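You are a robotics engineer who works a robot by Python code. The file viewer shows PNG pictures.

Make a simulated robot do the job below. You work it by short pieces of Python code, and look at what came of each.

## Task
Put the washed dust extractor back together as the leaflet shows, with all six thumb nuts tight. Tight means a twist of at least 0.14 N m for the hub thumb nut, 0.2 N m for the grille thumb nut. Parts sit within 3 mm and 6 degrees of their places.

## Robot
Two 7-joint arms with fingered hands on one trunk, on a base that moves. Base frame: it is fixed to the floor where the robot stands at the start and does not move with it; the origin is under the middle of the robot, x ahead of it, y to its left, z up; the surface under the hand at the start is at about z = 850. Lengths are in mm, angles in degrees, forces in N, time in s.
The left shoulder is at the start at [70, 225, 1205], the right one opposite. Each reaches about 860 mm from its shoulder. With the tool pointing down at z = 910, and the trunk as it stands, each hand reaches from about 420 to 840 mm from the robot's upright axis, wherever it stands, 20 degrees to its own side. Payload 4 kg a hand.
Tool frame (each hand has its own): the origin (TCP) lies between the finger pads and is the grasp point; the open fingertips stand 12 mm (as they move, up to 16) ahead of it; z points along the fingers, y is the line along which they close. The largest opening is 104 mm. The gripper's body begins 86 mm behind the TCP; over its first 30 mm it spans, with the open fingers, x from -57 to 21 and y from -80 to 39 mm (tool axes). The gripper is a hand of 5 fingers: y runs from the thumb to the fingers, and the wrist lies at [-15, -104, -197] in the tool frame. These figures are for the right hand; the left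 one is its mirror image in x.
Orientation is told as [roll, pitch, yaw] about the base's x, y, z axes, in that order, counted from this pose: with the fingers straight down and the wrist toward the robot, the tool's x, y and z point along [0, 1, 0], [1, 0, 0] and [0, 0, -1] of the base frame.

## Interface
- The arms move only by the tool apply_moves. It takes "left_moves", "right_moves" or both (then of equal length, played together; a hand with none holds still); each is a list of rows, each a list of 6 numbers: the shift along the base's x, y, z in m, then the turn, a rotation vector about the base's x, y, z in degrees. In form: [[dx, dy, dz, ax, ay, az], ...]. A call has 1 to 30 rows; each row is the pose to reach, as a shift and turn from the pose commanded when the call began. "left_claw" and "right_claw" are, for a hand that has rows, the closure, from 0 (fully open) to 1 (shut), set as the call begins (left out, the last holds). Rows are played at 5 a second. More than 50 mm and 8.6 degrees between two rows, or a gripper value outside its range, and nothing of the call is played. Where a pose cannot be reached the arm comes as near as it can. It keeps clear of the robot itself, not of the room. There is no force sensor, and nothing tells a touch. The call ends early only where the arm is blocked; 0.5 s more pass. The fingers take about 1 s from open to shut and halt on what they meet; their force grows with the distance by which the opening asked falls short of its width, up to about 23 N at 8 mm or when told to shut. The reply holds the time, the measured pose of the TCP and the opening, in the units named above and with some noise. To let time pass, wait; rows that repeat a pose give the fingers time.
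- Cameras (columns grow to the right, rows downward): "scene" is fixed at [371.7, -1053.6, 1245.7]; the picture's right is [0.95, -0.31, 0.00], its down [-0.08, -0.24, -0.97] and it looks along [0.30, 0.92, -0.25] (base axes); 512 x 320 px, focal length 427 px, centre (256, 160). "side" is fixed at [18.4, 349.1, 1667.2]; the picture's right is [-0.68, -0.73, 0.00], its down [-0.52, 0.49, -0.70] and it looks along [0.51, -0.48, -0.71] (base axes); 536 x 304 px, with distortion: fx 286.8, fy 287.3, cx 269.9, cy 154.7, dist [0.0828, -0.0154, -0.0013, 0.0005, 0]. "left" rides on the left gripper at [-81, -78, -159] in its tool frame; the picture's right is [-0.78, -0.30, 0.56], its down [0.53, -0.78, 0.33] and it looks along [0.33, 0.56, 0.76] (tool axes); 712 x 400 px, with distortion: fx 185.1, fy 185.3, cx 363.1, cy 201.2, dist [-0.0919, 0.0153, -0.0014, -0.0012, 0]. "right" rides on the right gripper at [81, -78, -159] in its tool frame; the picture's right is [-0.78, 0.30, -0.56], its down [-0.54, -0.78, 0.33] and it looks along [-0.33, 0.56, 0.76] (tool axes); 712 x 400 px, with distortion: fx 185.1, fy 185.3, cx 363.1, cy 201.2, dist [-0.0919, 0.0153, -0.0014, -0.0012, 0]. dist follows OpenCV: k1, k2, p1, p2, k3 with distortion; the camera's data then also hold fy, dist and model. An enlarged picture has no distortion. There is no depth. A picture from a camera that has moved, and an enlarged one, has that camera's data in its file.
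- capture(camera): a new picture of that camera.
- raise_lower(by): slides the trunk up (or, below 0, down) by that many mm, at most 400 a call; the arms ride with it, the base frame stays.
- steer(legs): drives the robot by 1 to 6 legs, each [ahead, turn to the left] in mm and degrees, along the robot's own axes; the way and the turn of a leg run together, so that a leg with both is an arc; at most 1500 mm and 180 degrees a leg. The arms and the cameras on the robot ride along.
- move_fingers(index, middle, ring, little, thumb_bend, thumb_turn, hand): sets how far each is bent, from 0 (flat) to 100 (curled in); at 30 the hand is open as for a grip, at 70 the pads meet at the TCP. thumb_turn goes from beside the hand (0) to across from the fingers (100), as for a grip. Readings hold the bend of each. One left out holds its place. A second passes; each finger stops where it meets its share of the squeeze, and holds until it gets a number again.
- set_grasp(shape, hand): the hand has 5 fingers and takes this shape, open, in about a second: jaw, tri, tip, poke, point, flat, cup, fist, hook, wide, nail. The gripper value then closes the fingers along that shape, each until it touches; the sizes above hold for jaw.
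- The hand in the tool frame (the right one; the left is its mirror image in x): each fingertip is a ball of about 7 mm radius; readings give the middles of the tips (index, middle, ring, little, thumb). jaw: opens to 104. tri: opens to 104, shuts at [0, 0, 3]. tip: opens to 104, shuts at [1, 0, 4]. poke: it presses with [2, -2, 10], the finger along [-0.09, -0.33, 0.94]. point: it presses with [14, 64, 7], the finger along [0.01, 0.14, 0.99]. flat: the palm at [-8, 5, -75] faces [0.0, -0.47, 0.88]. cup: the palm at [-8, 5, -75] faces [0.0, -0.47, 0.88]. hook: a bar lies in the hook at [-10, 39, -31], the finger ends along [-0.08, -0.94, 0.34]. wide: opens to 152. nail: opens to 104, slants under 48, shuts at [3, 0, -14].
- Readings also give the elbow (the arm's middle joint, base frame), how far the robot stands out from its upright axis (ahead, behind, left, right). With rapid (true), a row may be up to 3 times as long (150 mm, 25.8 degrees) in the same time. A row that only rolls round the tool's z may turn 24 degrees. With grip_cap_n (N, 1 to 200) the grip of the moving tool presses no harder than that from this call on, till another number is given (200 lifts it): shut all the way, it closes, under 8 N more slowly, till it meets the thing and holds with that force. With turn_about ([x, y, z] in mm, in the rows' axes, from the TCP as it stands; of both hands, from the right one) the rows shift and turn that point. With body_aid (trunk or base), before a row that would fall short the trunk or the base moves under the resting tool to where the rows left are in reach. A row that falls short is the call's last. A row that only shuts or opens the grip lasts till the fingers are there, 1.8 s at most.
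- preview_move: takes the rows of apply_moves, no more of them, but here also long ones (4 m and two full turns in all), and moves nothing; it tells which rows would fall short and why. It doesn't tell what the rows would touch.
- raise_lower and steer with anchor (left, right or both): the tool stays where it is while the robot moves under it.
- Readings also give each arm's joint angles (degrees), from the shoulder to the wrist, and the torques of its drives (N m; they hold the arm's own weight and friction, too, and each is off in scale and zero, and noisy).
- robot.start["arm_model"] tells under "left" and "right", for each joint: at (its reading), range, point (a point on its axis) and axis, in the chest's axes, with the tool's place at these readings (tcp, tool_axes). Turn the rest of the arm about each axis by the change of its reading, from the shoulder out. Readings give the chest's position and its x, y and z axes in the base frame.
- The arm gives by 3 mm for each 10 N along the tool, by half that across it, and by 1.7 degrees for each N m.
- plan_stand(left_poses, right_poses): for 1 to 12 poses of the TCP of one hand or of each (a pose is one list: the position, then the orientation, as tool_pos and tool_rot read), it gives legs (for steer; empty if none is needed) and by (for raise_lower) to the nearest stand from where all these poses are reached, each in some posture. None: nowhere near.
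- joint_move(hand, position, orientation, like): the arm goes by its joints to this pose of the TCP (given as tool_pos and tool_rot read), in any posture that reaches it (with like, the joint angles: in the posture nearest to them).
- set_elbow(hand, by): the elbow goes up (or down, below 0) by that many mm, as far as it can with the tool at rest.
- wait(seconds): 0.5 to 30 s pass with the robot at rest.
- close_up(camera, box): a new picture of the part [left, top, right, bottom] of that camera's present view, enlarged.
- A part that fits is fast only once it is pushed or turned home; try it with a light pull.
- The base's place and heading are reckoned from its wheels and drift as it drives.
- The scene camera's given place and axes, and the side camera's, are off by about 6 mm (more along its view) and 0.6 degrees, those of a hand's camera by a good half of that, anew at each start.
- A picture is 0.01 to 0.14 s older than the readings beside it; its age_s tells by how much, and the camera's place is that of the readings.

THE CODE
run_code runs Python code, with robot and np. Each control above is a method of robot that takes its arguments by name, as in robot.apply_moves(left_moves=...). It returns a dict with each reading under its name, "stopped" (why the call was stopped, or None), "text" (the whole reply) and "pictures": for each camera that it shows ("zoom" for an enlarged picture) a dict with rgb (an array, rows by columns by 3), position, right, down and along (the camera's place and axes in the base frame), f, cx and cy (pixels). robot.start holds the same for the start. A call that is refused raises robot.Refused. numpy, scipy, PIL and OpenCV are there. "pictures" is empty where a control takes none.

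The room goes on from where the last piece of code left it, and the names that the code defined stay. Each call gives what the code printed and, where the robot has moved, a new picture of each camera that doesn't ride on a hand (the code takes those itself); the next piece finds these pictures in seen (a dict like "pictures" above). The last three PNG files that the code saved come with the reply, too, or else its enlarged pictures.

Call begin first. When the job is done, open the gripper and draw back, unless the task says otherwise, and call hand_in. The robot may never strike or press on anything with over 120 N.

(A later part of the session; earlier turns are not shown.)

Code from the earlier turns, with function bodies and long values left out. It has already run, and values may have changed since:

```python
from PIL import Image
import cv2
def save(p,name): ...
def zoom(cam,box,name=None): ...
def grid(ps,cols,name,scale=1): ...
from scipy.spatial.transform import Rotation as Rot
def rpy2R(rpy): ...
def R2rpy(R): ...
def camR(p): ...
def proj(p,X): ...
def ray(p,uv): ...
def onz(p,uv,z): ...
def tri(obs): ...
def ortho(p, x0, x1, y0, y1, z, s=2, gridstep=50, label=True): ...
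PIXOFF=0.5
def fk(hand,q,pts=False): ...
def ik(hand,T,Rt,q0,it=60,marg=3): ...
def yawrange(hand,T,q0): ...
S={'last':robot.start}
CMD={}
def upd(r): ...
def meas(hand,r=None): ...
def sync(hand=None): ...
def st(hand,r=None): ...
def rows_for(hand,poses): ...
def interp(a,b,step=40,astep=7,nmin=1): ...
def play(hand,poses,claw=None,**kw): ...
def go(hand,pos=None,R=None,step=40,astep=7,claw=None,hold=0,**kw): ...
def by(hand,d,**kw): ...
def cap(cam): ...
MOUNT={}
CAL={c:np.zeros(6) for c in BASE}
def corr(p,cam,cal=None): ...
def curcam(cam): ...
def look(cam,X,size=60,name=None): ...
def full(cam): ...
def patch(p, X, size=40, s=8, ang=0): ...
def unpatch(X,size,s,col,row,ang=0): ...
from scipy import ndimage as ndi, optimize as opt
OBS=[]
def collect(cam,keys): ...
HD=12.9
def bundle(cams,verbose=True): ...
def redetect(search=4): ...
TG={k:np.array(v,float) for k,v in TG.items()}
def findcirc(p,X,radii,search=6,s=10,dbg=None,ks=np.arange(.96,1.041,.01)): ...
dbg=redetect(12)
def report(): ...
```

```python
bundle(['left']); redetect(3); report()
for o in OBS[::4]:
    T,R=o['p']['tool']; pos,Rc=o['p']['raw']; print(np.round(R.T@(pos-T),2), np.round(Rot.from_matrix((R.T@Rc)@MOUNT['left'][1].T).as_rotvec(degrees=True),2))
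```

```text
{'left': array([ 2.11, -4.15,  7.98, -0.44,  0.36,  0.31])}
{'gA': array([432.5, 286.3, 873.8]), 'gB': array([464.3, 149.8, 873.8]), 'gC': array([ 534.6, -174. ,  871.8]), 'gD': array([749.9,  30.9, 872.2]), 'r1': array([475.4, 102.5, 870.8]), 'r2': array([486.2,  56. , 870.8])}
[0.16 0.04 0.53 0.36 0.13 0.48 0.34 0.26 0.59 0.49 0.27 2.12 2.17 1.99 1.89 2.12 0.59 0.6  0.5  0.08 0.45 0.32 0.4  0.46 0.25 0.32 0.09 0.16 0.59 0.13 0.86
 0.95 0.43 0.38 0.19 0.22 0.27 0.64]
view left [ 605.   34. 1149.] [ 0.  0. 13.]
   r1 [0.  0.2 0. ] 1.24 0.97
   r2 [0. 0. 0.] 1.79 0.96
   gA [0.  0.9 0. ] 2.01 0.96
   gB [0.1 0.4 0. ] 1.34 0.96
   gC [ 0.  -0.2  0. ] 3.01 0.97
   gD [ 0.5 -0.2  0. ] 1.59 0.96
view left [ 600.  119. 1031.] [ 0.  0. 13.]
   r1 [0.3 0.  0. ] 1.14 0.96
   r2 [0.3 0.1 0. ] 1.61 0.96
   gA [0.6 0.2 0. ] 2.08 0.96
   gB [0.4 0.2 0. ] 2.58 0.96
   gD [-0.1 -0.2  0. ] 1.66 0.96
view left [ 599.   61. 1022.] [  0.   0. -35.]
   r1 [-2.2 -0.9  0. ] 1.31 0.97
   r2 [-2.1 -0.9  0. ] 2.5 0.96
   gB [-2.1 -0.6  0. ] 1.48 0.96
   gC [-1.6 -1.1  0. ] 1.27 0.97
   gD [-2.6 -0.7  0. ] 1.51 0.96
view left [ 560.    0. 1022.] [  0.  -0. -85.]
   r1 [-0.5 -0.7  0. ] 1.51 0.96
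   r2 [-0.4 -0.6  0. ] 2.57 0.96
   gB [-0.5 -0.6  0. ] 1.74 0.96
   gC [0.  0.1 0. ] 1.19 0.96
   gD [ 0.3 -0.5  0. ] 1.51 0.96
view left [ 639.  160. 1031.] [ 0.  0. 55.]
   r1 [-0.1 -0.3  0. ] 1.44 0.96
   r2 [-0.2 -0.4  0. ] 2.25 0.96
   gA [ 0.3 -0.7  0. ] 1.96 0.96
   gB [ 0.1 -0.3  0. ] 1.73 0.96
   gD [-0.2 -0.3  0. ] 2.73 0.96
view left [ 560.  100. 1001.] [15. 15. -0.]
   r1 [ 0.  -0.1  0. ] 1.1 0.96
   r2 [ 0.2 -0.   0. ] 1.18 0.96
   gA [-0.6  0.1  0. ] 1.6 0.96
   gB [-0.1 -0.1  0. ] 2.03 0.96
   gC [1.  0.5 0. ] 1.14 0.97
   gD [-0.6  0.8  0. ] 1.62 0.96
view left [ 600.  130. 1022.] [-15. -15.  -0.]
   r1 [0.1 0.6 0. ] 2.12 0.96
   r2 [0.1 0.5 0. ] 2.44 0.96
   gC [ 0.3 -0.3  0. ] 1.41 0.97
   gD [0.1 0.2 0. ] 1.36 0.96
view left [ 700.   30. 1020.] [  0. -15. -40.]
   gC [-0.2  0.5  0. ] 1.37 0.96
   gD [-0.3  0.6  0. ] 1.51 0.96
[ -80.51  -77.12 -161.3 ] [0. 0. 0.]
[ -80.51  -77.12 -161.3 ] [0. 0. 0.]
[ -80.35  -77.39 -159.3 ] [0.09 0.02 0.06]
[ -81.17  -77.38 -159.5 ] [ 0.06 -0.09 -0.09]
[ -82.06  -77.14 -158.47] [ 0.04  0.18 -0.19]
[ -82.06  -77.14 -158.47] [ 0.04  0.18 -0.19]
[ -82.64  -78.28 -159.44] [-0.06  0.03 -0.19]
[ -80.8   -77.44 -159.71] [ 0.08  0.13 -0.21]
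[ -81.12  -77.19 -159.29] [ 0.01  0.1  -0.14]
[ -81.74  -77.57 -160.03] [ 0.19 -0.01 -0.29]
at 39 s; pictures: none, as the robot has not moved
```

```python
import copy
NOM={'left':(np.array([-81,-78,-159.]),MOUNT['left'][1]),'right':(np.array([81,-78,-159.]),MOUNT['right'][1])}
OBS_A=OBS
OBS=[]
for o in OBS_A:
    o2=dict(o); p=dict(o['p']); T,R=p['tool']; p['raw']=(T+R@NOM['left'][0],R@NOM['left'][1]); o2['p']=p; OBS.append(o2)
calA=CAL['left'].copy(); TGA=dict(TG)
bundle(['left'])
OBS_B=OBS; OBS=OBS_A
for i in range(3):
    r=upd(robot.wait(seconds=1)); p=cap('left'); T,R=meas('left'); print(T,np.round(R.T@(p['position']-T),2),p['age_s'])
```

```text
{'left': array([ 4.12, -2.12,  7.48, -0.38, -0.27, -0.21])}
{'gA': array([431.2, 284.2, 873.7]), 'gB': array([463.6, 149. , 873. ]), 'gC': array([ 536.6, -172.4,  873.2]), 'gD': array([749.1,  32.6, 873.5]), 'r1': array([474.9, 101.8, 869.9]), 'r2': array([486.1,  55.6, 869.9])}
[0.36 0.45 0.54 0.32 0.03 0.12 0.73 0.75 0.23 0.63 0.51 1.41 1.4  1.41 1.44 0.93 0.15 0.13 0.11 0.86 0.27 0.41 0.32 0.79 0.44 0.86 0.2  0.19 0.31 0.22 0.56
 0.15 0.11 0.12 0.16 0.25 0.87 0.77]
[ 700.6   29.7 1020.1] [ -81.96  -77.72 -159.92] 0.028
[ 700.7   29.7 1020.1] [ -82.04  -77.65 -159.91] 0.027
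[ 700.7   29.7 1020.1] [ -82.04  -77.65 -159.91] 0.025
at 42 s; pictures: scene, side
```

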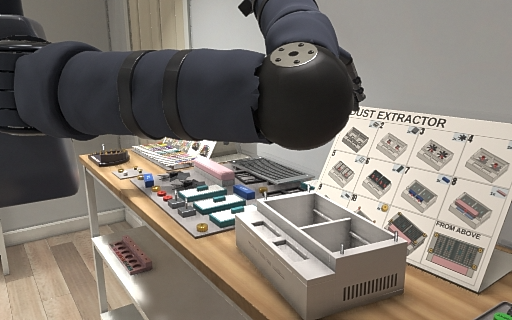

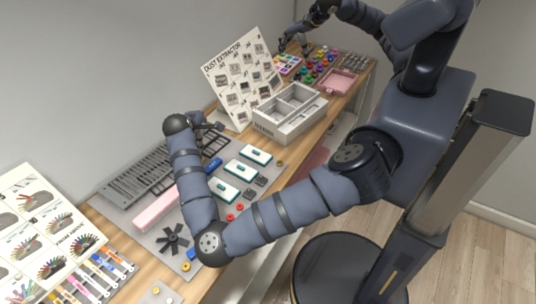

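```python
CAL['left']=calA; TG=dict(TGA)
_look=look
def look(cam,X,size=60,name=None):
    p=_look(cam,X,size,name)
    if p is not None:
        p['rd']={k:v for k,v in S['last'].items() if k not in('pictures','text')}; p['cmd']=CMD.get(cam)
    return p
go('left',[560,330,1100],[0,0,HD],hold=1)
def collect(cam,keys):
    for k in keys:
        p=look(cam,TG[k],50)
        if p is None: continue
        o=dict(cam=cam,k=k,p=p); o['X'],o['uv'],o['sc'],o['kk']=findcirc(p,TG[k],[3.4,11.6],search=11,dbg=DBG); OBS.append(o)
DBG=[]; n0=len(OBS)
for pos,rpy in [([680,-150,1060],[0,0,HD]),([660,-80,1030],[0,0,50]),([600,-120,1020],[0,0,100]),([660,-80,1030],[0,0,50]),([680,-130,1030],[0,0,-15]),([660,-80,1030],[0,0,50])]:
    go('right',pos,rpy,hold=3); st('right'); collect('right',['r1','r2','gB','gC','gD'])
grid(DBG,8,'a.png',0.3)
for o in OBS[n0:]: print(o['k'],np.round(o['X']-TG[o['k']],2),round(o['sc'],2),round(o['kk'],2),o['p']['raw'][0],o['p']['tool'][0])
```

```text
right t=46.6 pos [ 679.1 -150.  1060.3] rpy [ 0.   0.  12.9] err [-0.9  0.   0.3] [0. 0. 0.] open 103.6 stopped None
right t=48.4 pos [ 659.4  -80.1 1030.1] rpy [-0.2  0.  50.1] err [-0.6 -0.1  0.1] [-0.1 -0.2  0.1] open 103.6 stopped None
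right t=50.7 pos [ 599.7 -120.9 1021.7] rpy [  0.1  -0.3 100. ] err [-0.3 -0.9  1.7] [0.3 0.2 0. ] open 103.6 stopped None
right t=53.0 pos [ 659.3  -79.6 1030.6] rpy [ 0.2  0.2 50. ] err [-0.7  0.4  0.6] [-0.   0.3 -0. ] open 103.6 stopped None
right t=55.8 pos [ 679.  -130.6 1029.2] rpy [  0.2  -0.3 -14.9] err [-1.  -0.6 -0.8] [ 0.1 -0.3  0.1] open 103.6 stopped None
right t=58.4 pos [ 659.7  -80.4 1031.4] rpy [-0.1 -0.2 50.2] err [-0.3 -0.4  1.4] [ 0.1 -0.2  0.2] open 103.6 stopped None
r2 [ 0.3  -5.38  0.  ] 3.01 0.99 [ 584.4  -89.  1219.3] [ 679.1 -150.  1060.3]
gC [ 0.72 -5.22  0.  ] 1.8 0.99 [ 584.4  -89.  1219.3] [ 679.1 -150.  1060.3]
gD [ 1.34 -4.2   0.  ] 1.64 0.99 [ 584.4  -89.  1219.3] [ 679.1 -150.  1060.3]
r1 [ 3.54 -4.14  0.  ] 2.53 0.98 [ 547.4  -87.8 1186.9] [ 659.4  -80.1 1030.1]
r2 [ 3.62 -4.04  0.  ] 2.8 0.98 [ 547.4  -87.8 1186.9] [ 659.4  -80.1 1030.1]
gB [ 3.44 -4.28  0.  ] 2.77 0.98 [ 547.4  -87.8 1186.9] [ 659.4  -80.1 1030.1]
gC [ 4.12 -2.28  0.  ] 1.92 0.99 [ 547.4  -87.8 1186.9] [ 659.4  -80.1 1030.1]
gD [ 3.44 -2.36  0.  ] 1.57 0.99 [ 547.4  -87.8 1186.9] [ 659.4  -80.1 1030.1]
r1 [ 3.74 -1.2   0.  ] 1.93 0.98 [ 534.1 -212.7 1178.3] [ 599.7 -120.9 1021.7]
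r2 [ 3.94 -1.2   0.  ] 2.12 0.99 [ 534.1 -212.7 1178.3] [ 599.7 -120.9 1021.7]
gB [ 3.56 -1.08  0.  ] 1.59 0.98 [ 534.1 -212.7 1178.3] [ 599.7 -120.9 1021.7]
gC [4.94 0.3  0.  ] 3.29 0.99 [ 534.1 -212.7 1178.3] [ 599.7 -120.9 1021.7]
gD [-10.9   7.9   0. ] 0.34 0.97 [ 534.1 -212.7 1178.3] [ 599.7 -120.9 1021.7]
r1 [ 2.06 -1.94  0.  ] 2.59 0.99 [ 547.7  -86.6 1189. ] [ 659.3  -79.6 1030.6]
r2 [ 2.18 -1.94  0.  ] 2.83 0.98 [ 547.7  -86.6 1189. ] [ 659.3  -79.6 1030.6]
gB [ 2.02 -1.86  0.  ] 2.75 0.99 [ 547.7  -86.6 1189. ] [ 659.3  -79.6 1030.6]
gC [ 2.8  -1.34  0.  ] 1.98 0.99 [ 547.7  -86.6 1189. ] [ 659.3  -79.6 1030.6]
gD [ 2.7  -0.86  0.  ] 1.55 0.99 [ 547.7  -86.6 1189. ] [ 659.3  -79.6 1030.6]
gC [-0.24 -3.62  0.  ] 1.09 0.99 [ 624.2  -31.2 1188. ] [ 679.  -130.6 1029.2]
gD [-0.1  -2.96  0.  ] 1.99 0.99 [ 624.2  -31.2 1188. ] [ 679.  -130.6 1029.2]
r1 [ 4.   -2.86  0.  ] 2.57 0.99 [ 547.7  -88.  1188.5] [ 659.7  -80.4 1031.4]
r2 [ 4.14 -2.88  0.  ] 2.8 0.99 [ 547.7  -88.  1188.5] [ 659.7  -80.4 1031.4]
gB [ 3.9  -2.56  0.  ] 2.69 0.99 [ 547.7  -88.  1188.5] [ 659.7  -80.4 1031.4]
gC [ 4.94 -2.44  0.  ] 1.88 0.99 [ 547.7  -88.  1188.5] [ 659.7  -80.4 1031.4]
gD [ 5.4  -1.44  0.  ] 1.58 0.99 [ 547.7  -88.  1188.5] [ 659.7  -80.4 1031.4]
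at 58 s; pictures: scene, side, a.png
```

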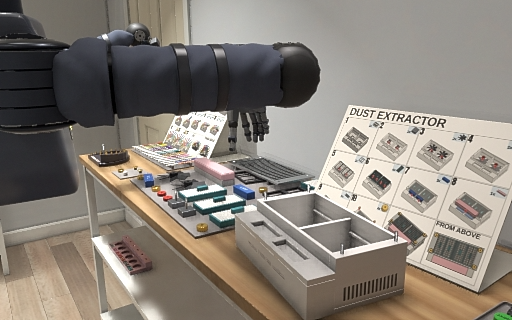

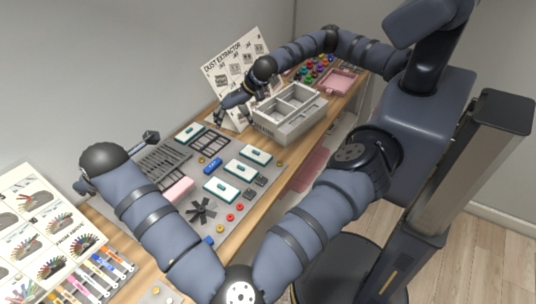

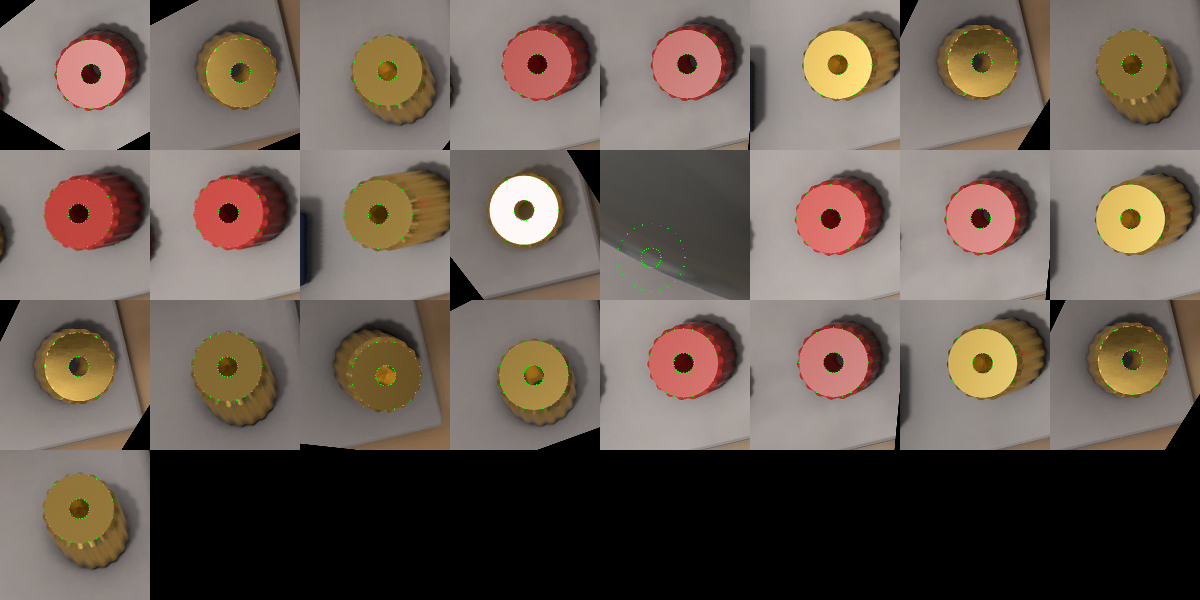

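```python
OBS=[o for o in OBS if o['sc']>0.8]
def variant(o,mode):
    p=dict(o['p']); cam=o['cam']
    if mode=='A': return p
    T,R=p['tool'] if mode=='B' else p['cmd']
    p['raw']=(T+R@NOM[cam][0],R@NOM[cam][1]); return corr(p,cam)
for o in OBS:
    if o['cam']=='right' and o['k'] in('r2','gC') and abs(o['p']['cmd'][0][0]-660)<1:
        print(o['k'],[np.round(onz(variant(o,m),o['uv'],TG[o['k']][2])-TG[o['k']],2)[:2] for m in 'ABC'], o['p']['rd']['right_joint angles'],o['p']['rd']['chest position'])
```

```text
r2 [array([ 3.62, -4.04]), array([ 1.7 , -2.93]), array([ 1.99, -1.88])] [80.3, 13.1, -75.8, 97.2, 55.9, -76.4, 44.8] [165.2, -286.0, 1210.5]
gC [array([ 4.12, -2.28]), array([ 2.86, -2.56]), array([ 2.87, -1.9 ])] [80.3, 13.1, -75.8, 97.2, 55.9, -76.4, 44.8] [165.2, -286.0, 1210.5]
r2 [array([ 2.18, -1.94]), array([ 1.84, -1.68]), array([ 3.58, -2.63])] [81.4, 13.3, -76.7, 97.1, 57.1, -75.7, 45.5] [164.8, -286.0, 1209.5]
gC [array([ 2.8 , -1.34]), array([ 3.64, -1.75]), array([ 5.15, -1.73])] [81.4, 13.3, -76.7, 97.1, 57.1, -75.7, 45.5] [164.8, -286.0, 1209.5]
r2 [array([ 4.14, -2.88]), array([ 2.76, -3.17]), array([ 3.14, -2.86])] [90.3, 14.5, -87.3, 97.3, 62.8, -67.3, 50.4] [165.7, -285.7, 1209.5]
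gC [array([ 4.94, -2.44]), array([ 4.12, -3.73]), array([ 3.53, -2.93])] [90.3, 14.5, -87.3, 97.3, 62.8, -67.3, 50.4] [165.7, -285.7, 1209.5]
at 58 s; pictures: none, as the robot has not moved
```

```python
DBG=[]
for pos,rpy in [([600,-60,1000],[15,-20,30]),([640,-100,990],[-15,10,40]),([560,-60,980],[0,0,70]),([720,-100,1000],[0,-15,30])]:
    go('right',pos,rpy,hold=3); st('right'); collect('right',['r1','r2','gB','gC','gD'])
OBS=[o for o in OBS if o['sc']>0.8]
def avgraw(p,cam):
    pos,Rc=p['raw']; T,R=p['tool']; pos2=T+R@NOM[cam][0]; R2=R@NOM[cam][1]
    return (pos+pos2)/2, Rot.from_matrix([Rc,R2]).mean().as_matrix()
def bundle2(sp=.6,sr=.12,mode='avg'):
    cams=['left','right']; keys=sorted({o['k'] for o in OBS}); views=[]; last=None
    for o in OBS:
        if last is None or np.linalg.norm(o['p']['raw'][0]-last)>.2: views.append([])
        last=o['p']['raw'][0]; views[-1].append(o)
    pre=[]
    for v in views:
        cam=v[0]['cam']; pos,Rc=avgraw(v[0]['p'],cam) if mode=='avg' else v[0]['p']['raw']
        xy=np.array([[(o['uv'][0]-o['p']['cx'])/o['p']['f'],(o['uv'][1]-o['p']['cy'])/o['p']['f'],1] for o in v]); xy/=np.linalg.norm(xy,axis=1)[:,None]
        pre.append((cams.index(cam),pos,Rc,xy,[keys.index(o['k']) for o in v],v[0]['p']['tool'][0]))
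    nk=len(keys)
    def res(x,parts=False):
        out=[]; P=x[12:12+3*nk].reshape(-1,3); V=x[12+3*nk:].reshape(-1,6)
        for (ci,pos,Rc,xy,ids,T),v in zip(pre,V):
            c=x[6*ci:6*ci+6]; Rv=Rot.from_rotvec(v[3:],degrees=True).as_matrix()
            o_=pos+Rc@c[:3]+v[:3]; Rn=Rv@Rc@Rot.from_rotvec(c[3:],degrees=True).as_matrix()
            out+=list(np.cross(P[ids]-o_,xy@Rn.T).ravel()/.08)
        if parts: return np.array(out)*.08,V
        out+=list((V/np.r_[[sp]*3,[sr]*3]).ravel())+list((x[:12]/np.tile([2.5,2.5,5,.35,.35,.35],2)))
        g=[keys.index(k) for k in keys if k[0]=='g']; r_=[keys.index(k) for k in keys if k[0]=='r']
        out+=list((P[g,2]-P[g,2].mean())/.15)+list((P[r_,2]-P[r_,2].mean())/.1)
        return np.array(out)
    x0=np.r_[np.zeros(12),np.concatenate([TG[k] for k in keys]),np.zeros(6*len(pre))]
    s=opt.least_squares(res,x0); e,V=res(s.x,True)
    sd=np.sqrt(np.diag(np.linalg.inv(s.jac.T@s.jac)))
    print(mode,'cost',s.cost,'rms',e.std(),'max',abs(e).max(),'view sd',V.std(0).round(2)); print(s.x[:12].round(2),'\n',sd[:12].round(2))
    T_={k:s.x[12+3*j:15+3*j] for j,k in enumerate(keys)}; print({k:v.round(1) for k,v in T_.items()},sd[12:15].round(2))
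    return s.x,T_
x,T_=bundle2(mode='raw'); x,T_=bundle2()
```

```text
right t=60.1 pos [ 599.9  -60.3 1000.4] rpy [ 14.9 -20.2  30.1] err [-0.1 -0.3  0.4] [ 0.  -0.2  0.1] open 103.6 stopped None
right t=62.2 pos [ 639.6 -100.3  990.8] rpy [-14.6  10.   40. ] err [-0.4 -0.3  0.8] [ 0.3  0.3 -0.1] open 103.6 stopped None
right t=64.0 pos [560.8 -60.9 980.4] rpy [ 0.1 -0.2 69.9] err [ 0.8 -0.9  0.4] [ 0.2  0.  -0.1] open 103.6 stopped None
right t=66.0 pos [ 720.1 -100.5 1001.5] rpy [  0.2 -15.   30.4] err [ 0.1 -0.5  1.5] [0.2 0.1 0.5] open 103.6 stopped None
raw cost 26.552317391739507 rms 0.015607958434979233 max 0.07254782364815071 view sd [0.35 0.4  0.46 0.06 0.07 0.04]
[ 2.53 -2.42  7.1  -0.2   0.14  0.13 -3.18 -2.62 -1.46 -0.09 -0.02  0.01] 
 [0.6  0.45 0.76 0.08 0.07 0.08 0.6  0.54 0.76 0.09 0.06 0.08]
{'gA': array([431.3, 288.1, 871.6]), 'gB': array([463.6, 150.8, 871.5]), 'gC': array([ 534.9, -174. ,  871.6]), 'gD': array([750.8,  31.5, 871.5]), 'r1': array([474.8, 103.1, 868.5]), 'r2': array([485.8,  56.3, 868.5])} [0.69 0.78 1.  ]
avg cost 18.839188185997727 rms 0.014351813636607213 max 0.06262758366000298 view sd [0.34 0.31 0.33 0.05 0.05 0.03]
[ 2.41 -2.91  6.96 -0.29  0.12  0.08 -3.48 -2.67 -0.94 -0.14 -0.01  0.  ] 
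 [0.6  0.45 0.76 0.08 0.07 0.08 0.6  0.54 0.76 0.09 0.06 0.08]
{'gA': array([431.2, 287.5, 872.1]), 'gB': array([463.5, 150.4, 872. ]), 'gC': array([ 534.9, -173.9,  872.1]), 'gD': array([750.3,  31.4, 872. ]), 'r1': array([474.8, 102.8, 869.1]), 'r2': array([485.8,  56.1, 869.1])} [0.69 0.78 1.  ]
at 66 s; pictures: scene, side, 178_zoom.png, 179_zoom.png, 181_zoom.png
```

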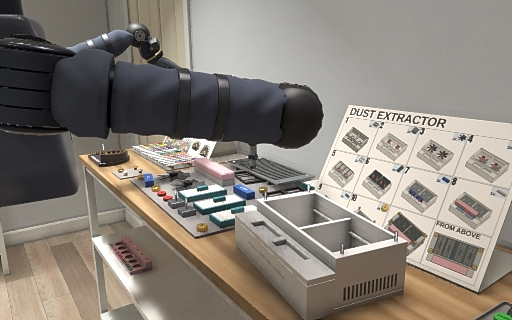

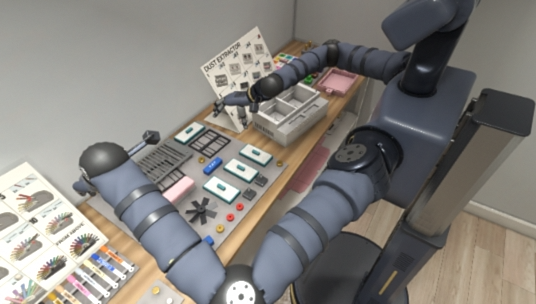

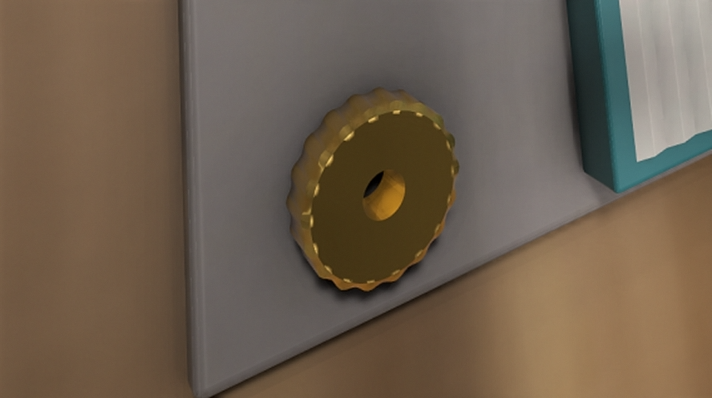

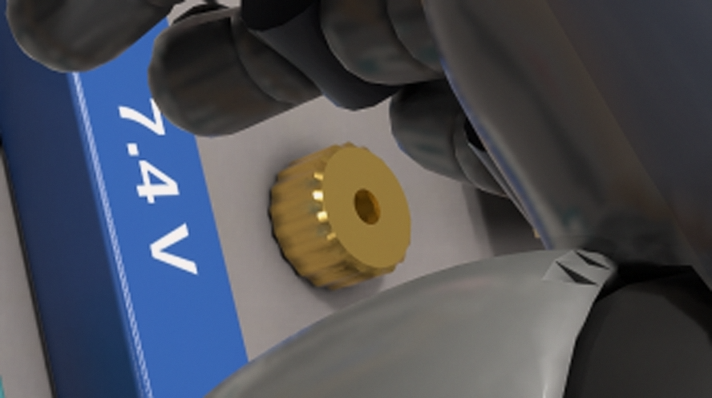

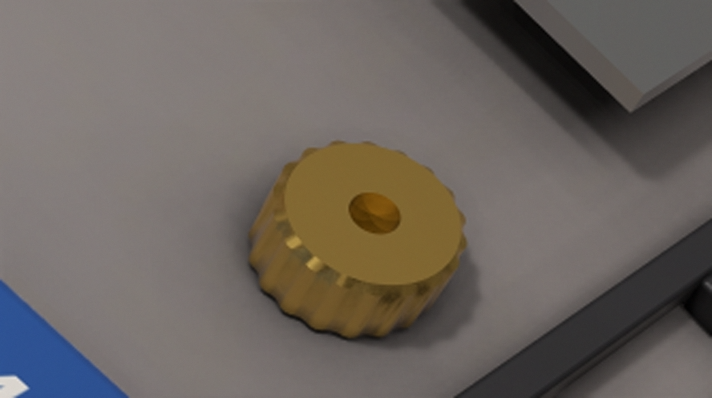

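```python
CAL['left']=x[:6].copy(); CAL['right']=x[6:12].copy(); TG=dict(T_)
def look(cam,X,size=60,name=None):
    p=_look(cam,X,size,name)
    if p is not None and cam in MOUNT:
        p['raw']=avgraw(p,cam); p=corr(p,cam); p['cmd']=CMD.get(cam)
    return p
def full(cam):
    p=corr(cap(cam),cam)
    if cam in MOUNT: p['tool']=meas(cam); p['raw']=avgraw(p,cam); p=corr(p,cam)
    return p
def out(im,name='a.png'): Image.fromarray(im).save(name)
go('right',[680,-250,1100],[0,0,HD])
HV=[]
for pos,rpy in [([740,-440,1080],[0,0,HD]),([700,-330,1060],[0,0,70]),([760,-500,1060],[0,0,-20])]:
    go('right',pos,rpy,hold=3); st('right')
    HV.append([look('right',[705,-400,935],340),look('right',[715,-335,935],200),look('right',[735,-465,935],200)])
grid([v[0] for v in HV]+[HV[0][1]],2,'a.png')
out(ortho(HV[0][0],570,850,-570,-230,940,3,gridstep=20),'b.png')
```

```text
right t=69.5 pos [ 740.5 -440.5 1080.1] rpy [-0.1  0.  12.9] err [ 0.5 -0.5  0.1] [-0.1 -0.   0. ] open 103.6 stopped None
right t=72.0 pos [ 699.7 -330.3 1060.4] rpy [-0.2 -0.1 69.9] err [-0.3 -0.3  0.4] [ 0.  -0.2 -0.1] open 103.6 stopped None
right t=75.5 pos [ 760.1 -500.7 1060.6] rpy [ -0.2   0.  -20.1] err [ 0.1 -0.7  0.6] [-0.2  0.1 -0.1] open 103.6 stopped None
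at 76 s; pictures: scene, side, a.png, b.png
```

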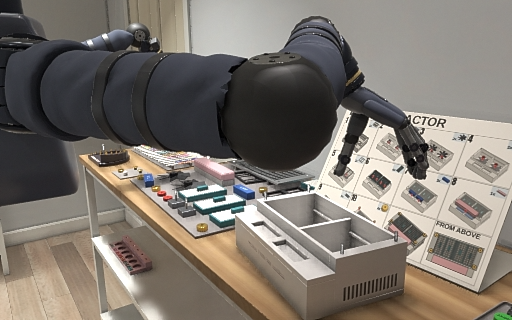

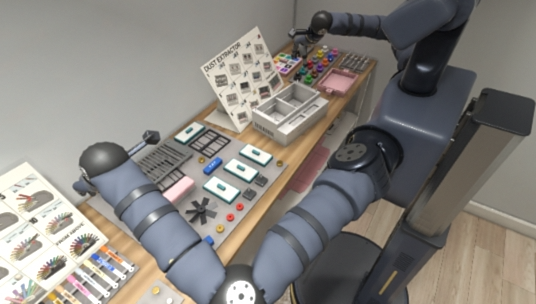

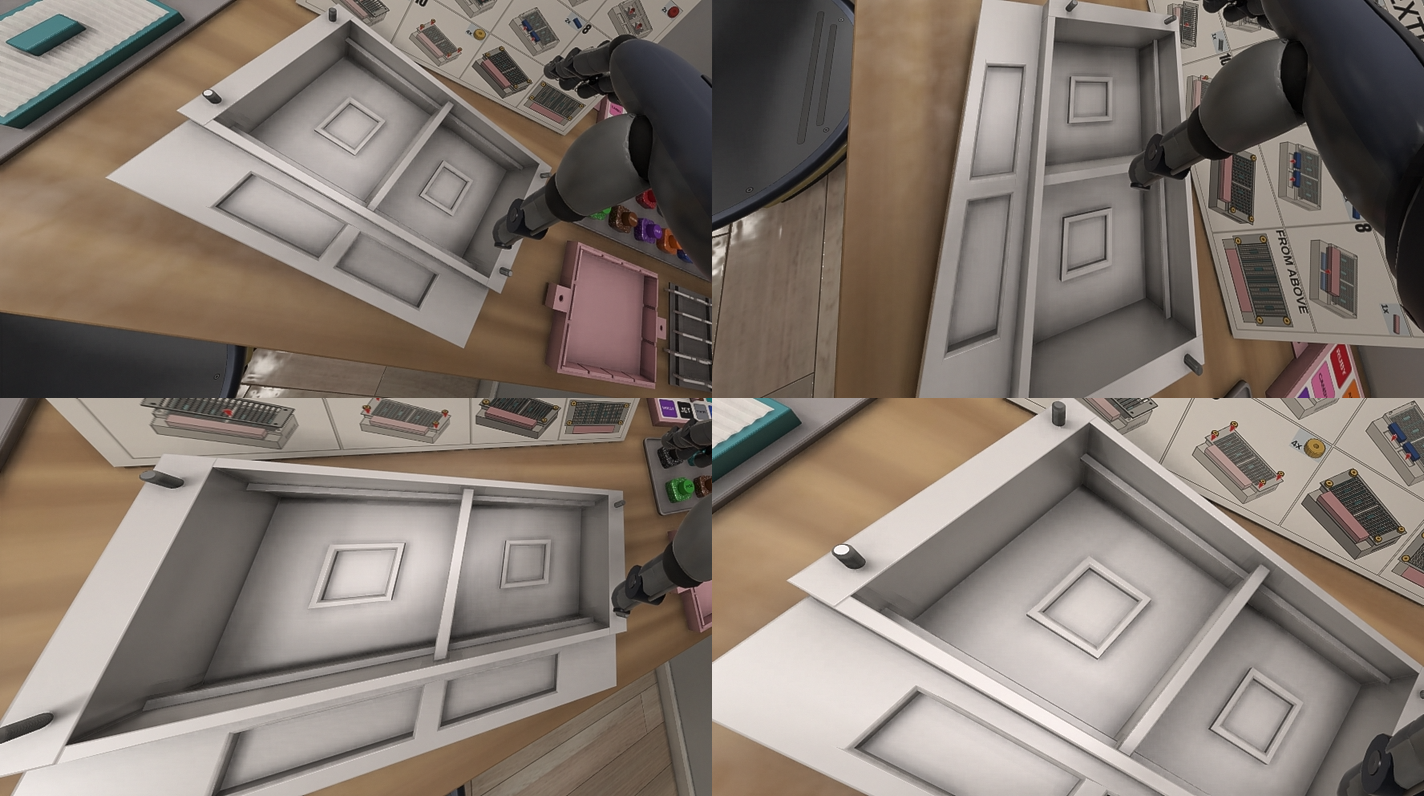

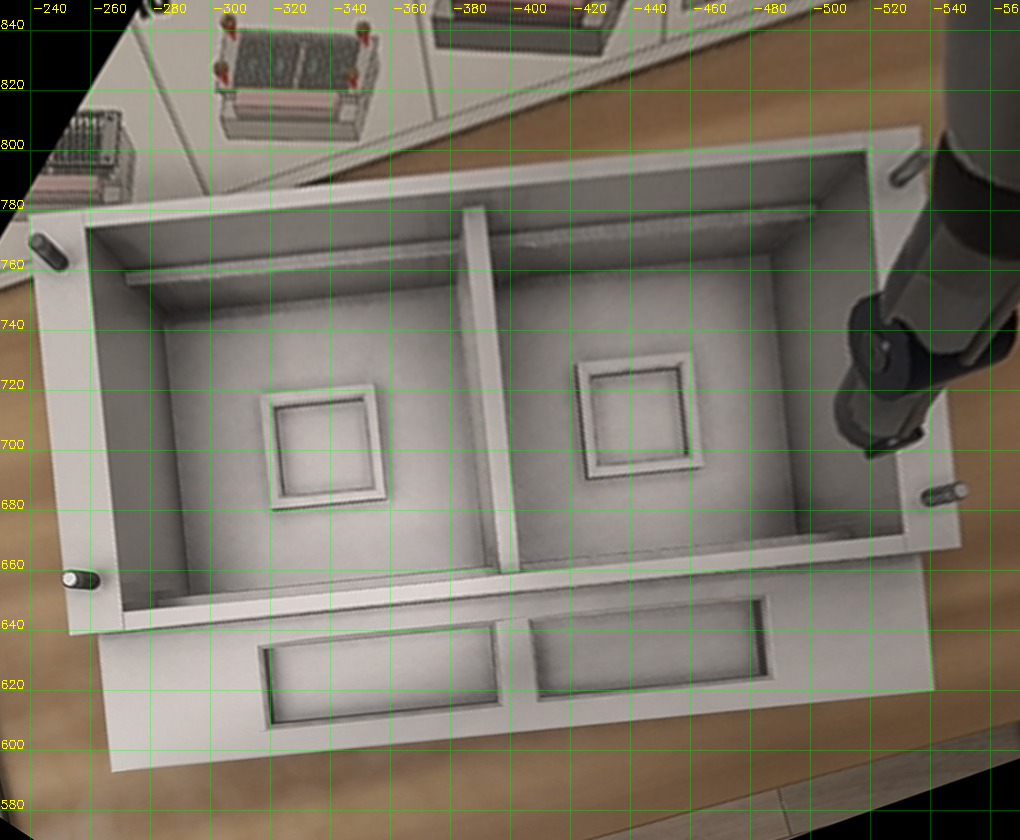

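```python
a,b,c,a0=HV[0][1],HV[1][0],HV[2][0],HV[0][0]
for n,obs in dict(
 rim_nl=[(a,(124,206)),(c,(68,345)),(b,(342,17))],
 rim_fl=[(a,(377,25)),(c,(216,63)),(b,(453,30))],
 seat_fl=[(a,(378,160)),(c,(327,147)),(b,(400,77))],
 seat_nr=[(a,(386,260)),(c,(392,202)),(b,(356,123))],
 floor_fl=[(a,(368,88)),(c,(277,104))],
 ledge_fl=[(a,(370,60)),(c,(245,87)),(b,(442,41))],
 deck_nl=[(a0,(107,177)),(b,(270,0))],
 deck_nr=[(a0,(465,347)),(c,(616,287))],
 bat_fl=[(a,(205,289)),(c,(228,334)),(b,(313,65))],
 div_far=[(a,(548,168)),(c,(462,91))],
 stud_nl=[(a,(131,153)),(a0,(207,94)),(b,(364,2))],
 ).items(): print(n,*[np.round(v,1) for v in tri(obs)])
```

```text
rim_nl [ 644.  -270.4  940. ] [2.8 1.3 1.6]
rim_fl [ 783.9 -244.7  909.2] [3.6 2.2 2.4]
seat_fl [ 735.6 -302.3  868.2] [1.9 0.8 1.2]
seat_nr [ 693.7 -354.3  863. ] [0.6 0.8 0.9]
floor_fl [ 765.6 -264.3  872.1] [0. 0.]
ledge_fl [ 770.  -259.1  903.1] [1.1 1.6 0.4]
deck_nl [ 588.7 -258.5  914.2] [0.3 0.3]
deck_nr [ 620.  -549.   926.5] [0.5 0.5]
bat_fl [ 633.5 -311.4  918.7] [1.  0.5 0.5]
div_far [ 782.3 -384.   934. ] [1. 1.]
stud_nl [ 655.4 -264.8  969.1] [0.9 0.6 1.2]
at 76 s; pictures: none, as the robot has not moved
```

```python
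def rz(a): return Rot.from_euler('z',a,degrees=True).as_matrix()
def rect(ca,cb,ha,hb,z,sides='nflr'):
    P={'n':([ca-ha,cb-hb,z],[ca-ha,cb+hb,z]),'f':([ca+ha,cb-hb,z],[ca+ha,cb+hb,z]),'l':([ca-ha,cb+hb,z],[ca+ha,cb+hb,z]),'r':([ca-ha,cb-hb,z],[ca+ha,cb-hb,z])}
    return [P[s] for s in sides]
def place(segs,x,y,yaw,z=0): return np.array(segs,float)@rz(yaw).T+[x,y,z]
def circle(r,z=0,n=24,a0=0,a1=360,c=(0,0)):
    a=np.radians(np.linspace(a0,a1,n+1)); k=1/np.cos((a[1]-a[0])/2)**(2/3); P=np.stack([c[0]+k*r*np.cos(a),c[1]+k*r*np.sin(a),np.full_like(a,z)],1)
    return [(P[i],P[i+1]) for i in range(n)]
def shifted(p,v):
    q=dict(p); Rn=Rot.from_rotvec(v[3:],degrees=True).as_matrix()@camR(p); q['position']=p['position']+v[:3]; q['right'],q['down'],q['along']=Rn.T
    return q
def prep(p):
    if 'f32' not in p: p['f32']=cv2.GaussianBlur(np.sqrt(p['rgb'].astype(np.float32)+5),(0,0),0.8)
    return p['f32']
def edgefit(model,par,free,views,widths=(4,2,1,.6),ds=4,nuis=True,verbose=True,thr=.06,prior=None):
    # views: list of lists of pictures (one list per camera pose); widths in mm
    par=dict(par); V=np.zeros((len(views),6)); nf=len(free); par0=dict(par)
    for w in widths:
        segs=model(par); L=np.linalg.norm(segs[:,1]-segs[:,0],axis=1)
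        idx=[];ts=[]
        for i,l in enumerate(L):
            n=int(np.clip(l/ds,1,25)); idx+=[i]*n; ts+=list(.08+.84*(np.arange(n)+.5)/n)
        idx=np.array(idx); ts=np.array(ts)[:,None]
        P=segs[idx,0]*(1-ts)+segs[idx,1]*ts; D=(segs[idx,1]-segs[idx,0])/L[idx,None]
        data=[]
        for vi,vs in enumerate(views):
            for p in vs:
                q=shifted(p,V[vi]); f=prep(p); uv=proj(q,P); t=proj(q,P+D)-uv; t/=np.linalg.norm(t,axis=1)[:,None]+1e-9; nrm=np.stack([-t[:,1],t[:,0]],1)
                sc=q['f']/((P-q['position'])@q['along']) # px per mm
                H,W=f.shape[:2]; ok=(uv[:,0]>4)&(uv[:,0]<W-4)&(uv[:,1]>4)&(uv[:,1]<H-4)
                if ok.sum()==0: continue
                wp=max(2.,w*np.median(sc[ok])); g=np.arange(-wp,wp+.01,.25); prof=0
                for k in (-2,-1,0,1,2):
                    m=(uv[:,None]+g[None,:,None]*nrm[:,None]+k*t[:,None]-PIXOFF).astype(np.float32); dn=(nrm[:,None]*.5).astype(np.float32)
                    prof=prof+cv2.remap(f,(m+dn)[...,0],(m+dn)[...,1],cv2.INTER_CUBIC,borderMode=cv2.BORDER_REPLICATE)-cv2.remap(f,(m-dn)[...,0],(m-dn)[...,1],cv2.INTER_CUBIC,borderMode=cv2.BORDER_REPLICATE)
                prof=np.linalg.norm(prof/5,axis=2); pk=np.zeros_like(prof,bool); pk[:,1:-1]=(prof[:,1:-1]>=prof[:,2:])&(prof[:,1:-1]>=prof[:,:-2])
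                sco=np.sqrt(prof)*pk*np.exp(-.5*(g/(.8*wp))**2); j=sco.argmax(1); mag=prof[np.arange(len(j)),j]; ok&=(mag>thr)&(sco.max(1)>0)
                data.append((vi,p,np.where(ok)[0],(uv+g[j,None]*nrm)[ok],nrm[ok],sc[ok]))
        def res(x,only=False):
            pp=dict(par); pp.update(zip(free,x[:nf])); s=model(pp); P=s[idx,0]*(1-ts)+s[idx,1]*ts; VV=x[nf:].reshape(-1,6) if nuis else V
            o=[((proj(shifted(p,VV[vi]),P[ii])-m)*n).sum(1)/sc_ for vi,p,ii,m,n,sc_ in data]; e=np.concatenate(o)
            if only: return e
            c=w*.25; o=[np.sign(e)*np.sqrt(np.log1p((e/c)**2))*c/.25]
            if nuis: o.append((VV/np.r_[[.45]*3,[.08]*3]).ravel())
            o.append(np.array([(pp[k]-par0[k])/(prior or {}).get(k,30) for k in free]))
            return np.concatenate(o)
        x0=np.r_[[par[k] for k in free],V.ravel() if nuis else []]
        s=opt.least_squares(res,x0,max_nfev=15); par.update(zip(free,s.x[:nf]))
        if nuis: V=s.x[nf:].reshape(-1,6)
    e=res(s.x,True)
    if verbose: print({k:round(float(par[k]),2) for k in free},'n',len(e),'med',round(float(np.median(abs(e))),3),'inl',round(float((abs(e)<.25).mean()),2))
    par['V']=V
    return par
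def overlay(p,segs,v=None,col=(0,255,0),up=1):
    q=shifted(p,v) if v is not None else p; im=p['rgb'].copy()
    if up!=1: im=cv2.resize(im,None,fx=up,fy=up,interpolation=cv2.INTER_CUBIC)
    for s in segs:
        n=max(2,int(np.linalg.norm(s[1]-s[0])/2)); uv=proj(q,np.linspace(s[0],s[1],n))*up-.5
        for u in uv:
            if abs(u).max()<5000: cv2.circle(im,(int(round(u[0])),int(round(u[1]))),0 if up==1 else 1,col,-1)
    return im
def m_rim(q): return place(rect(0,0,q['oa'],q['ob'],q['zt'])+rect(0,0,q['ia'],q['ib'],q['zt']),q['x'],q['y'],q['yaw'])
HP=dict(x=722,y=-395,yaw=5.7,zt=942,oa=69.5,ob=148,ia=63.5,ib=130)
HP=edgefit(m_rim,HP,['x','y','yaw','zt','oa','ob','ia','ib'],HV,widths=(4,3,2,1,.6))
grid([overlay(v[0],m_rim(HP),HP['V'][i]) for i,v in enumerate(HV)],2,'a.png'); print(HP['V'].round(2))
```

```text
{'x': 721.23, 'y': -393.74, 'yaw': 5.66, 'zt': 945.35, 'oa': 69.24, 'ob': 146.61, 'ia': 63.37, 'ib': 128.44} n 1278 med 0.026 inl 0.85
[[-0.    0.36 -0.    0.05  0.05 -0.02]
 [-0.04 -0.63 -0.29  0.04  0.01 -0.05]
 [ 0.04  0.27  0.29  0.04  0.03  0.04]]
at 76 s; pictures: a.png
```

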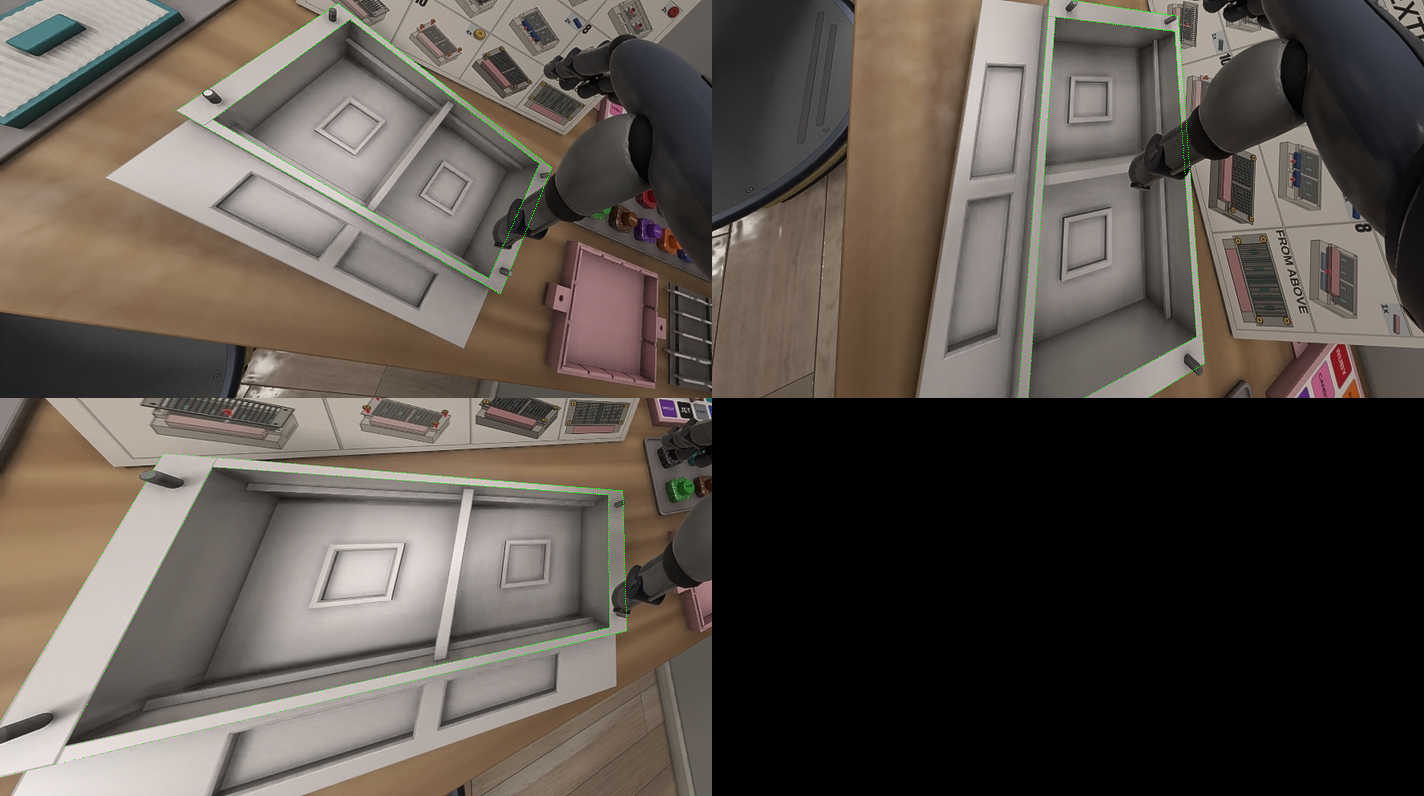

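```python
HV2=[[shifted(p,HP['V'][i]) for p in v] for i,v in enumerate(HV)]
def H2B(a,b,z): return rz(HP['yaw'])@np.array([a,b,0.])+[HP['x'],HP['y'],z]
def B2H(X): X=np.array(X,float); return rz(-HP['yaw'])@(X-[HP['x'],HP['y'],0])
def hp(segs): return place(segs,HP['x'],HP['y'],HP['yaw'])
m=lambda q: hp(rect(q['sa'],q['sb'],q['so'],q['so'],q['zs'])+rect(q['sa'],-q['sb'],q['so'],q['so'],q['zs'])+rect(q['sa'],q['sb'],q['si'],q['si'],q['zs'])+rect(q['sa'],-q['sb'],q['si'],q['si'],q['zs']))
q=edgefit(m,dict(sa=0,sb=65.7,so=23.3,si=19,zs=866),['sa','sb','so','si','zs'],HV2,widths=(2,1.5,1,.6),nuis=False); HP.update({k:v for k,v in q.items() if k!='V'}); segs=[m(q)]
m=lambda q: hp(rect(q['ba'],q['bb'],q['bha'],q['bhb'],q['zd'])+rect(q['ba'],-q['bb'],q['bha'],q['bhb'],q['zd'])+rect((-69.24+q['da'])/2,0,(-69.24-q['da'])/2,146.6,q['zd'],'nlr'))
q=edgefit(m,dict(ba=-96,bb=47,bha=14.5,bhb=41,zd=923,da=-119),['ba','bb','bha','bhb','zd','da'],HV2,widths=(3,2,1.5,1,.6),nuis=False); HP.update({k:v for k,v in q.items() if k!='V'}); segs+=[m(q)]
m=lambda q: hp(rect(0,0,63.4,q['dw'],q['zv'],'lr'))
q=edgefit(m,dict(dw=3,zv=937),['dw','zv'],HV2,widths=(3,2,1.5,1,.6),nuis=False); HP.update({k:v for k,v in q.items() if k!='V'}); segs+=[m(q)]
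m=lambda q: hp(rect(0,0,q['la'],128,q['zl'],'nf')+rect(0,0,63.37,128,q['zl'],'nf'))
q=edgefit(m,dict(la=59.5,zl=906),['la','zl'],HV2,widths=(2,1.5,1,.6),nuis=False); HP.update({k:v for k,v in q.items() if k!='V'}); segs+=[m(q)]
m=lambda q: hp(rect(0,0,63.37,128.44,q['zf'],'lr'))
q=edgefit(m,dict(zf=861),['zf'],HV2,widths=(2,1.5,1,.6),nuis=False); HP.update({k:v for k,v in q.items() if k!='V'}); segs+=[m(q)]
segs=np.concatenate(segs)
grid([overlay(p,segs) for p in (HV2[0][1],HV2[1][0],HV2[2][0],HV2[1][2])],2,'a.png',1.2)
```

```text
{'sa': -0.13, 'sb': 66.14, 'so': 23.8, 'si': 19.97, 'zs': 867.34} n 1260 med 0.184 inl 0.66
{'ba': -94.6, 'bb': 47.88, 'bha': 14.33, 'bhb': 40.63, 'zd': 921.45, 'da': -118.39} n 859 med 0.174 inl 0.73
{'dw': 3.46, 'zv': 934.84} n 431 med 0.145 inl 0.73
{'la': 58.57, 'zl': 906.05} n 683 med 0.277 inl 0.43
{'zf': 860.51} n 329 med 0.002 inl 0.83
at 76 s; pictures: a.png
```

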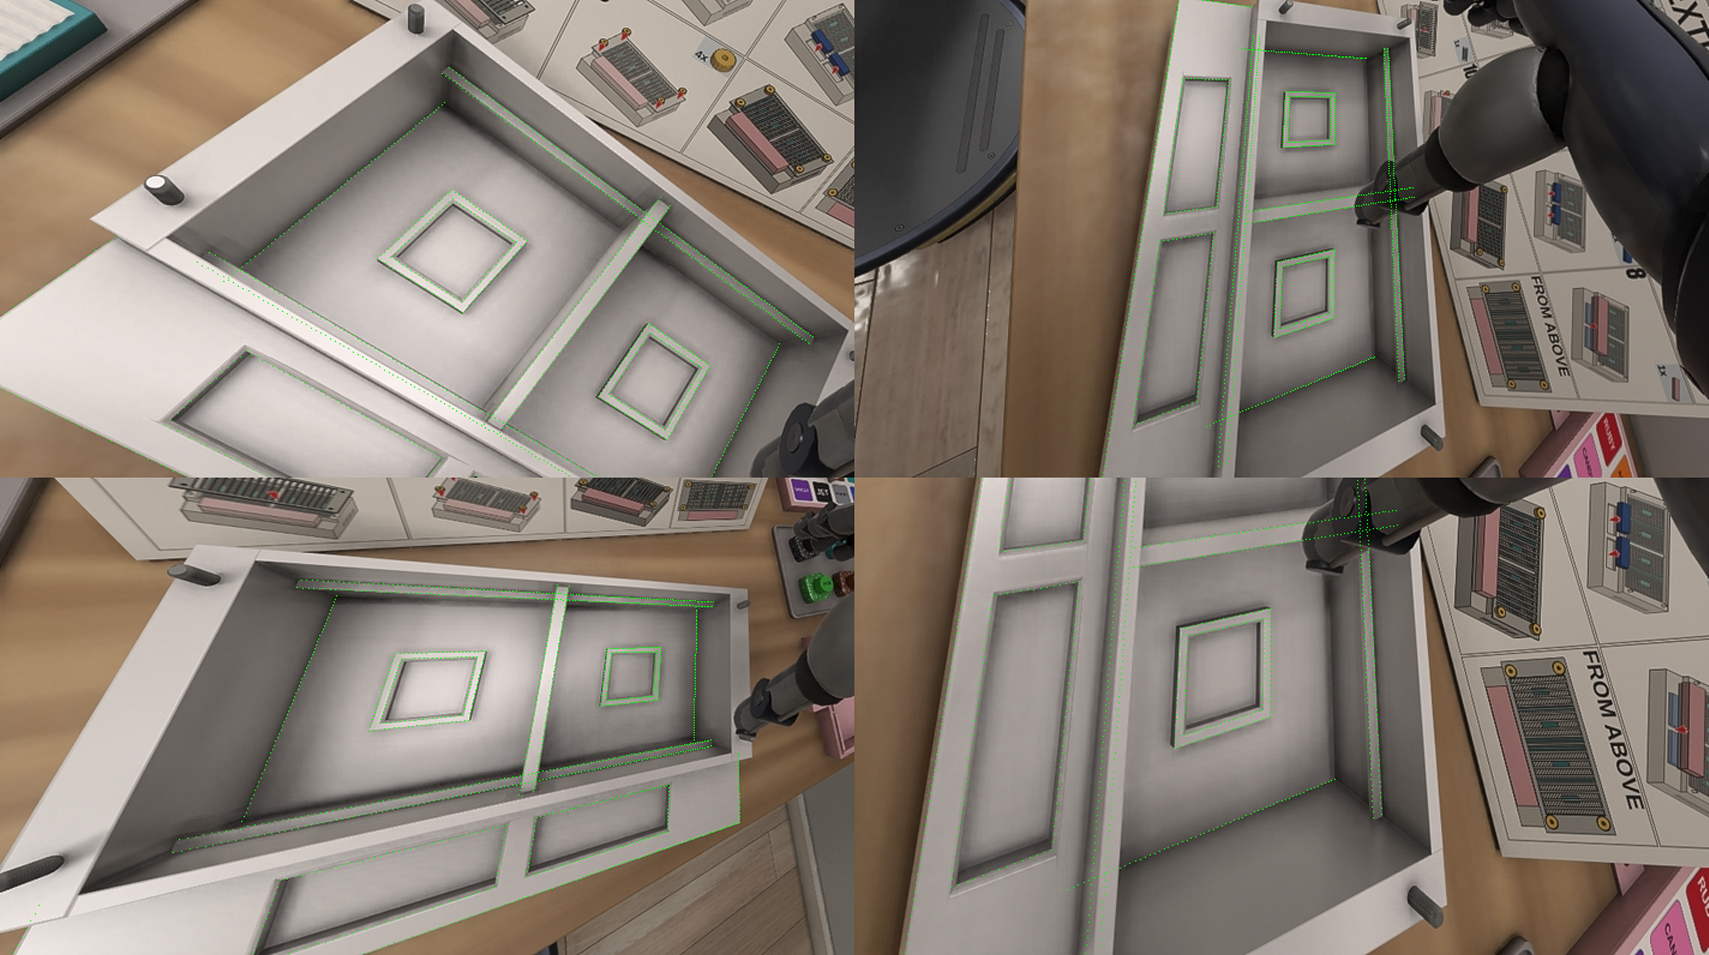

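```python
go('right',[600,-520,1060],[0,0,-17],hold=1)
ims=[]; ims2=[]
for sh in ['jaw','tri','tip','nail']:
    r=upd(robot.set_grasp(shape=sh,hand='right'))
    r=go('right',claw=0.72,hold=5)
    print(sh,r['right_opening'],r['right_bend'],r['right_fingertips'])
    T,R=meas('right')
    ims.append(look('scene',T+[0,0,50],200)); ims2.append(look('right',T+[0,0,20],130))
grid(ims,2,'a.png',1.5); grid(ims2,2,'b.png')
```

```text
jaw 28.1 [59.0, 59.0, 59.0, 59.0, 59.0, 100.0] [[6.3, 20.7, 3.7], [-10.5, 22.6, 3.3], [-27.0, 22.4, -0.3], [-42.6, 24.7, -12.1], [-0.5, -21.8, 3.1]]
tri 29.1 [59.0, 59.0, 95.0, 96.0, 59.0, 100.0] [[8.9, 20.4, 3.6], [-8.9, 21.0, 3.0], [-25.1, -7.4, -55.3], [-36.3, -8.5, -62.0], [-0.3, -22.8, 3.1]]
tip 30.4 [59.0, 93.0, 95.0, 96.0, 58.0, 100.0] [[-0.2, 21.5, 4.0], [-9.2, -4.0, -46.3], [-25.1, -7.4, -55.3], [-36.8, -8.1, -61.8], [-0.5, -22.9, 2.9]]
nail 28.8 [71.0, 93.0, 95.0, 96.0, 50.0, 100.0] [[1.3, 20.9, -13.4], [-9.2, -4.0, -46.3], [-25.1, -7.4, -55.3], [-35.8, -8.0, -62.1], [2.2, -23.2, -15.3]]
at 91 s; pictures: scene, side, a.png, b.png
```

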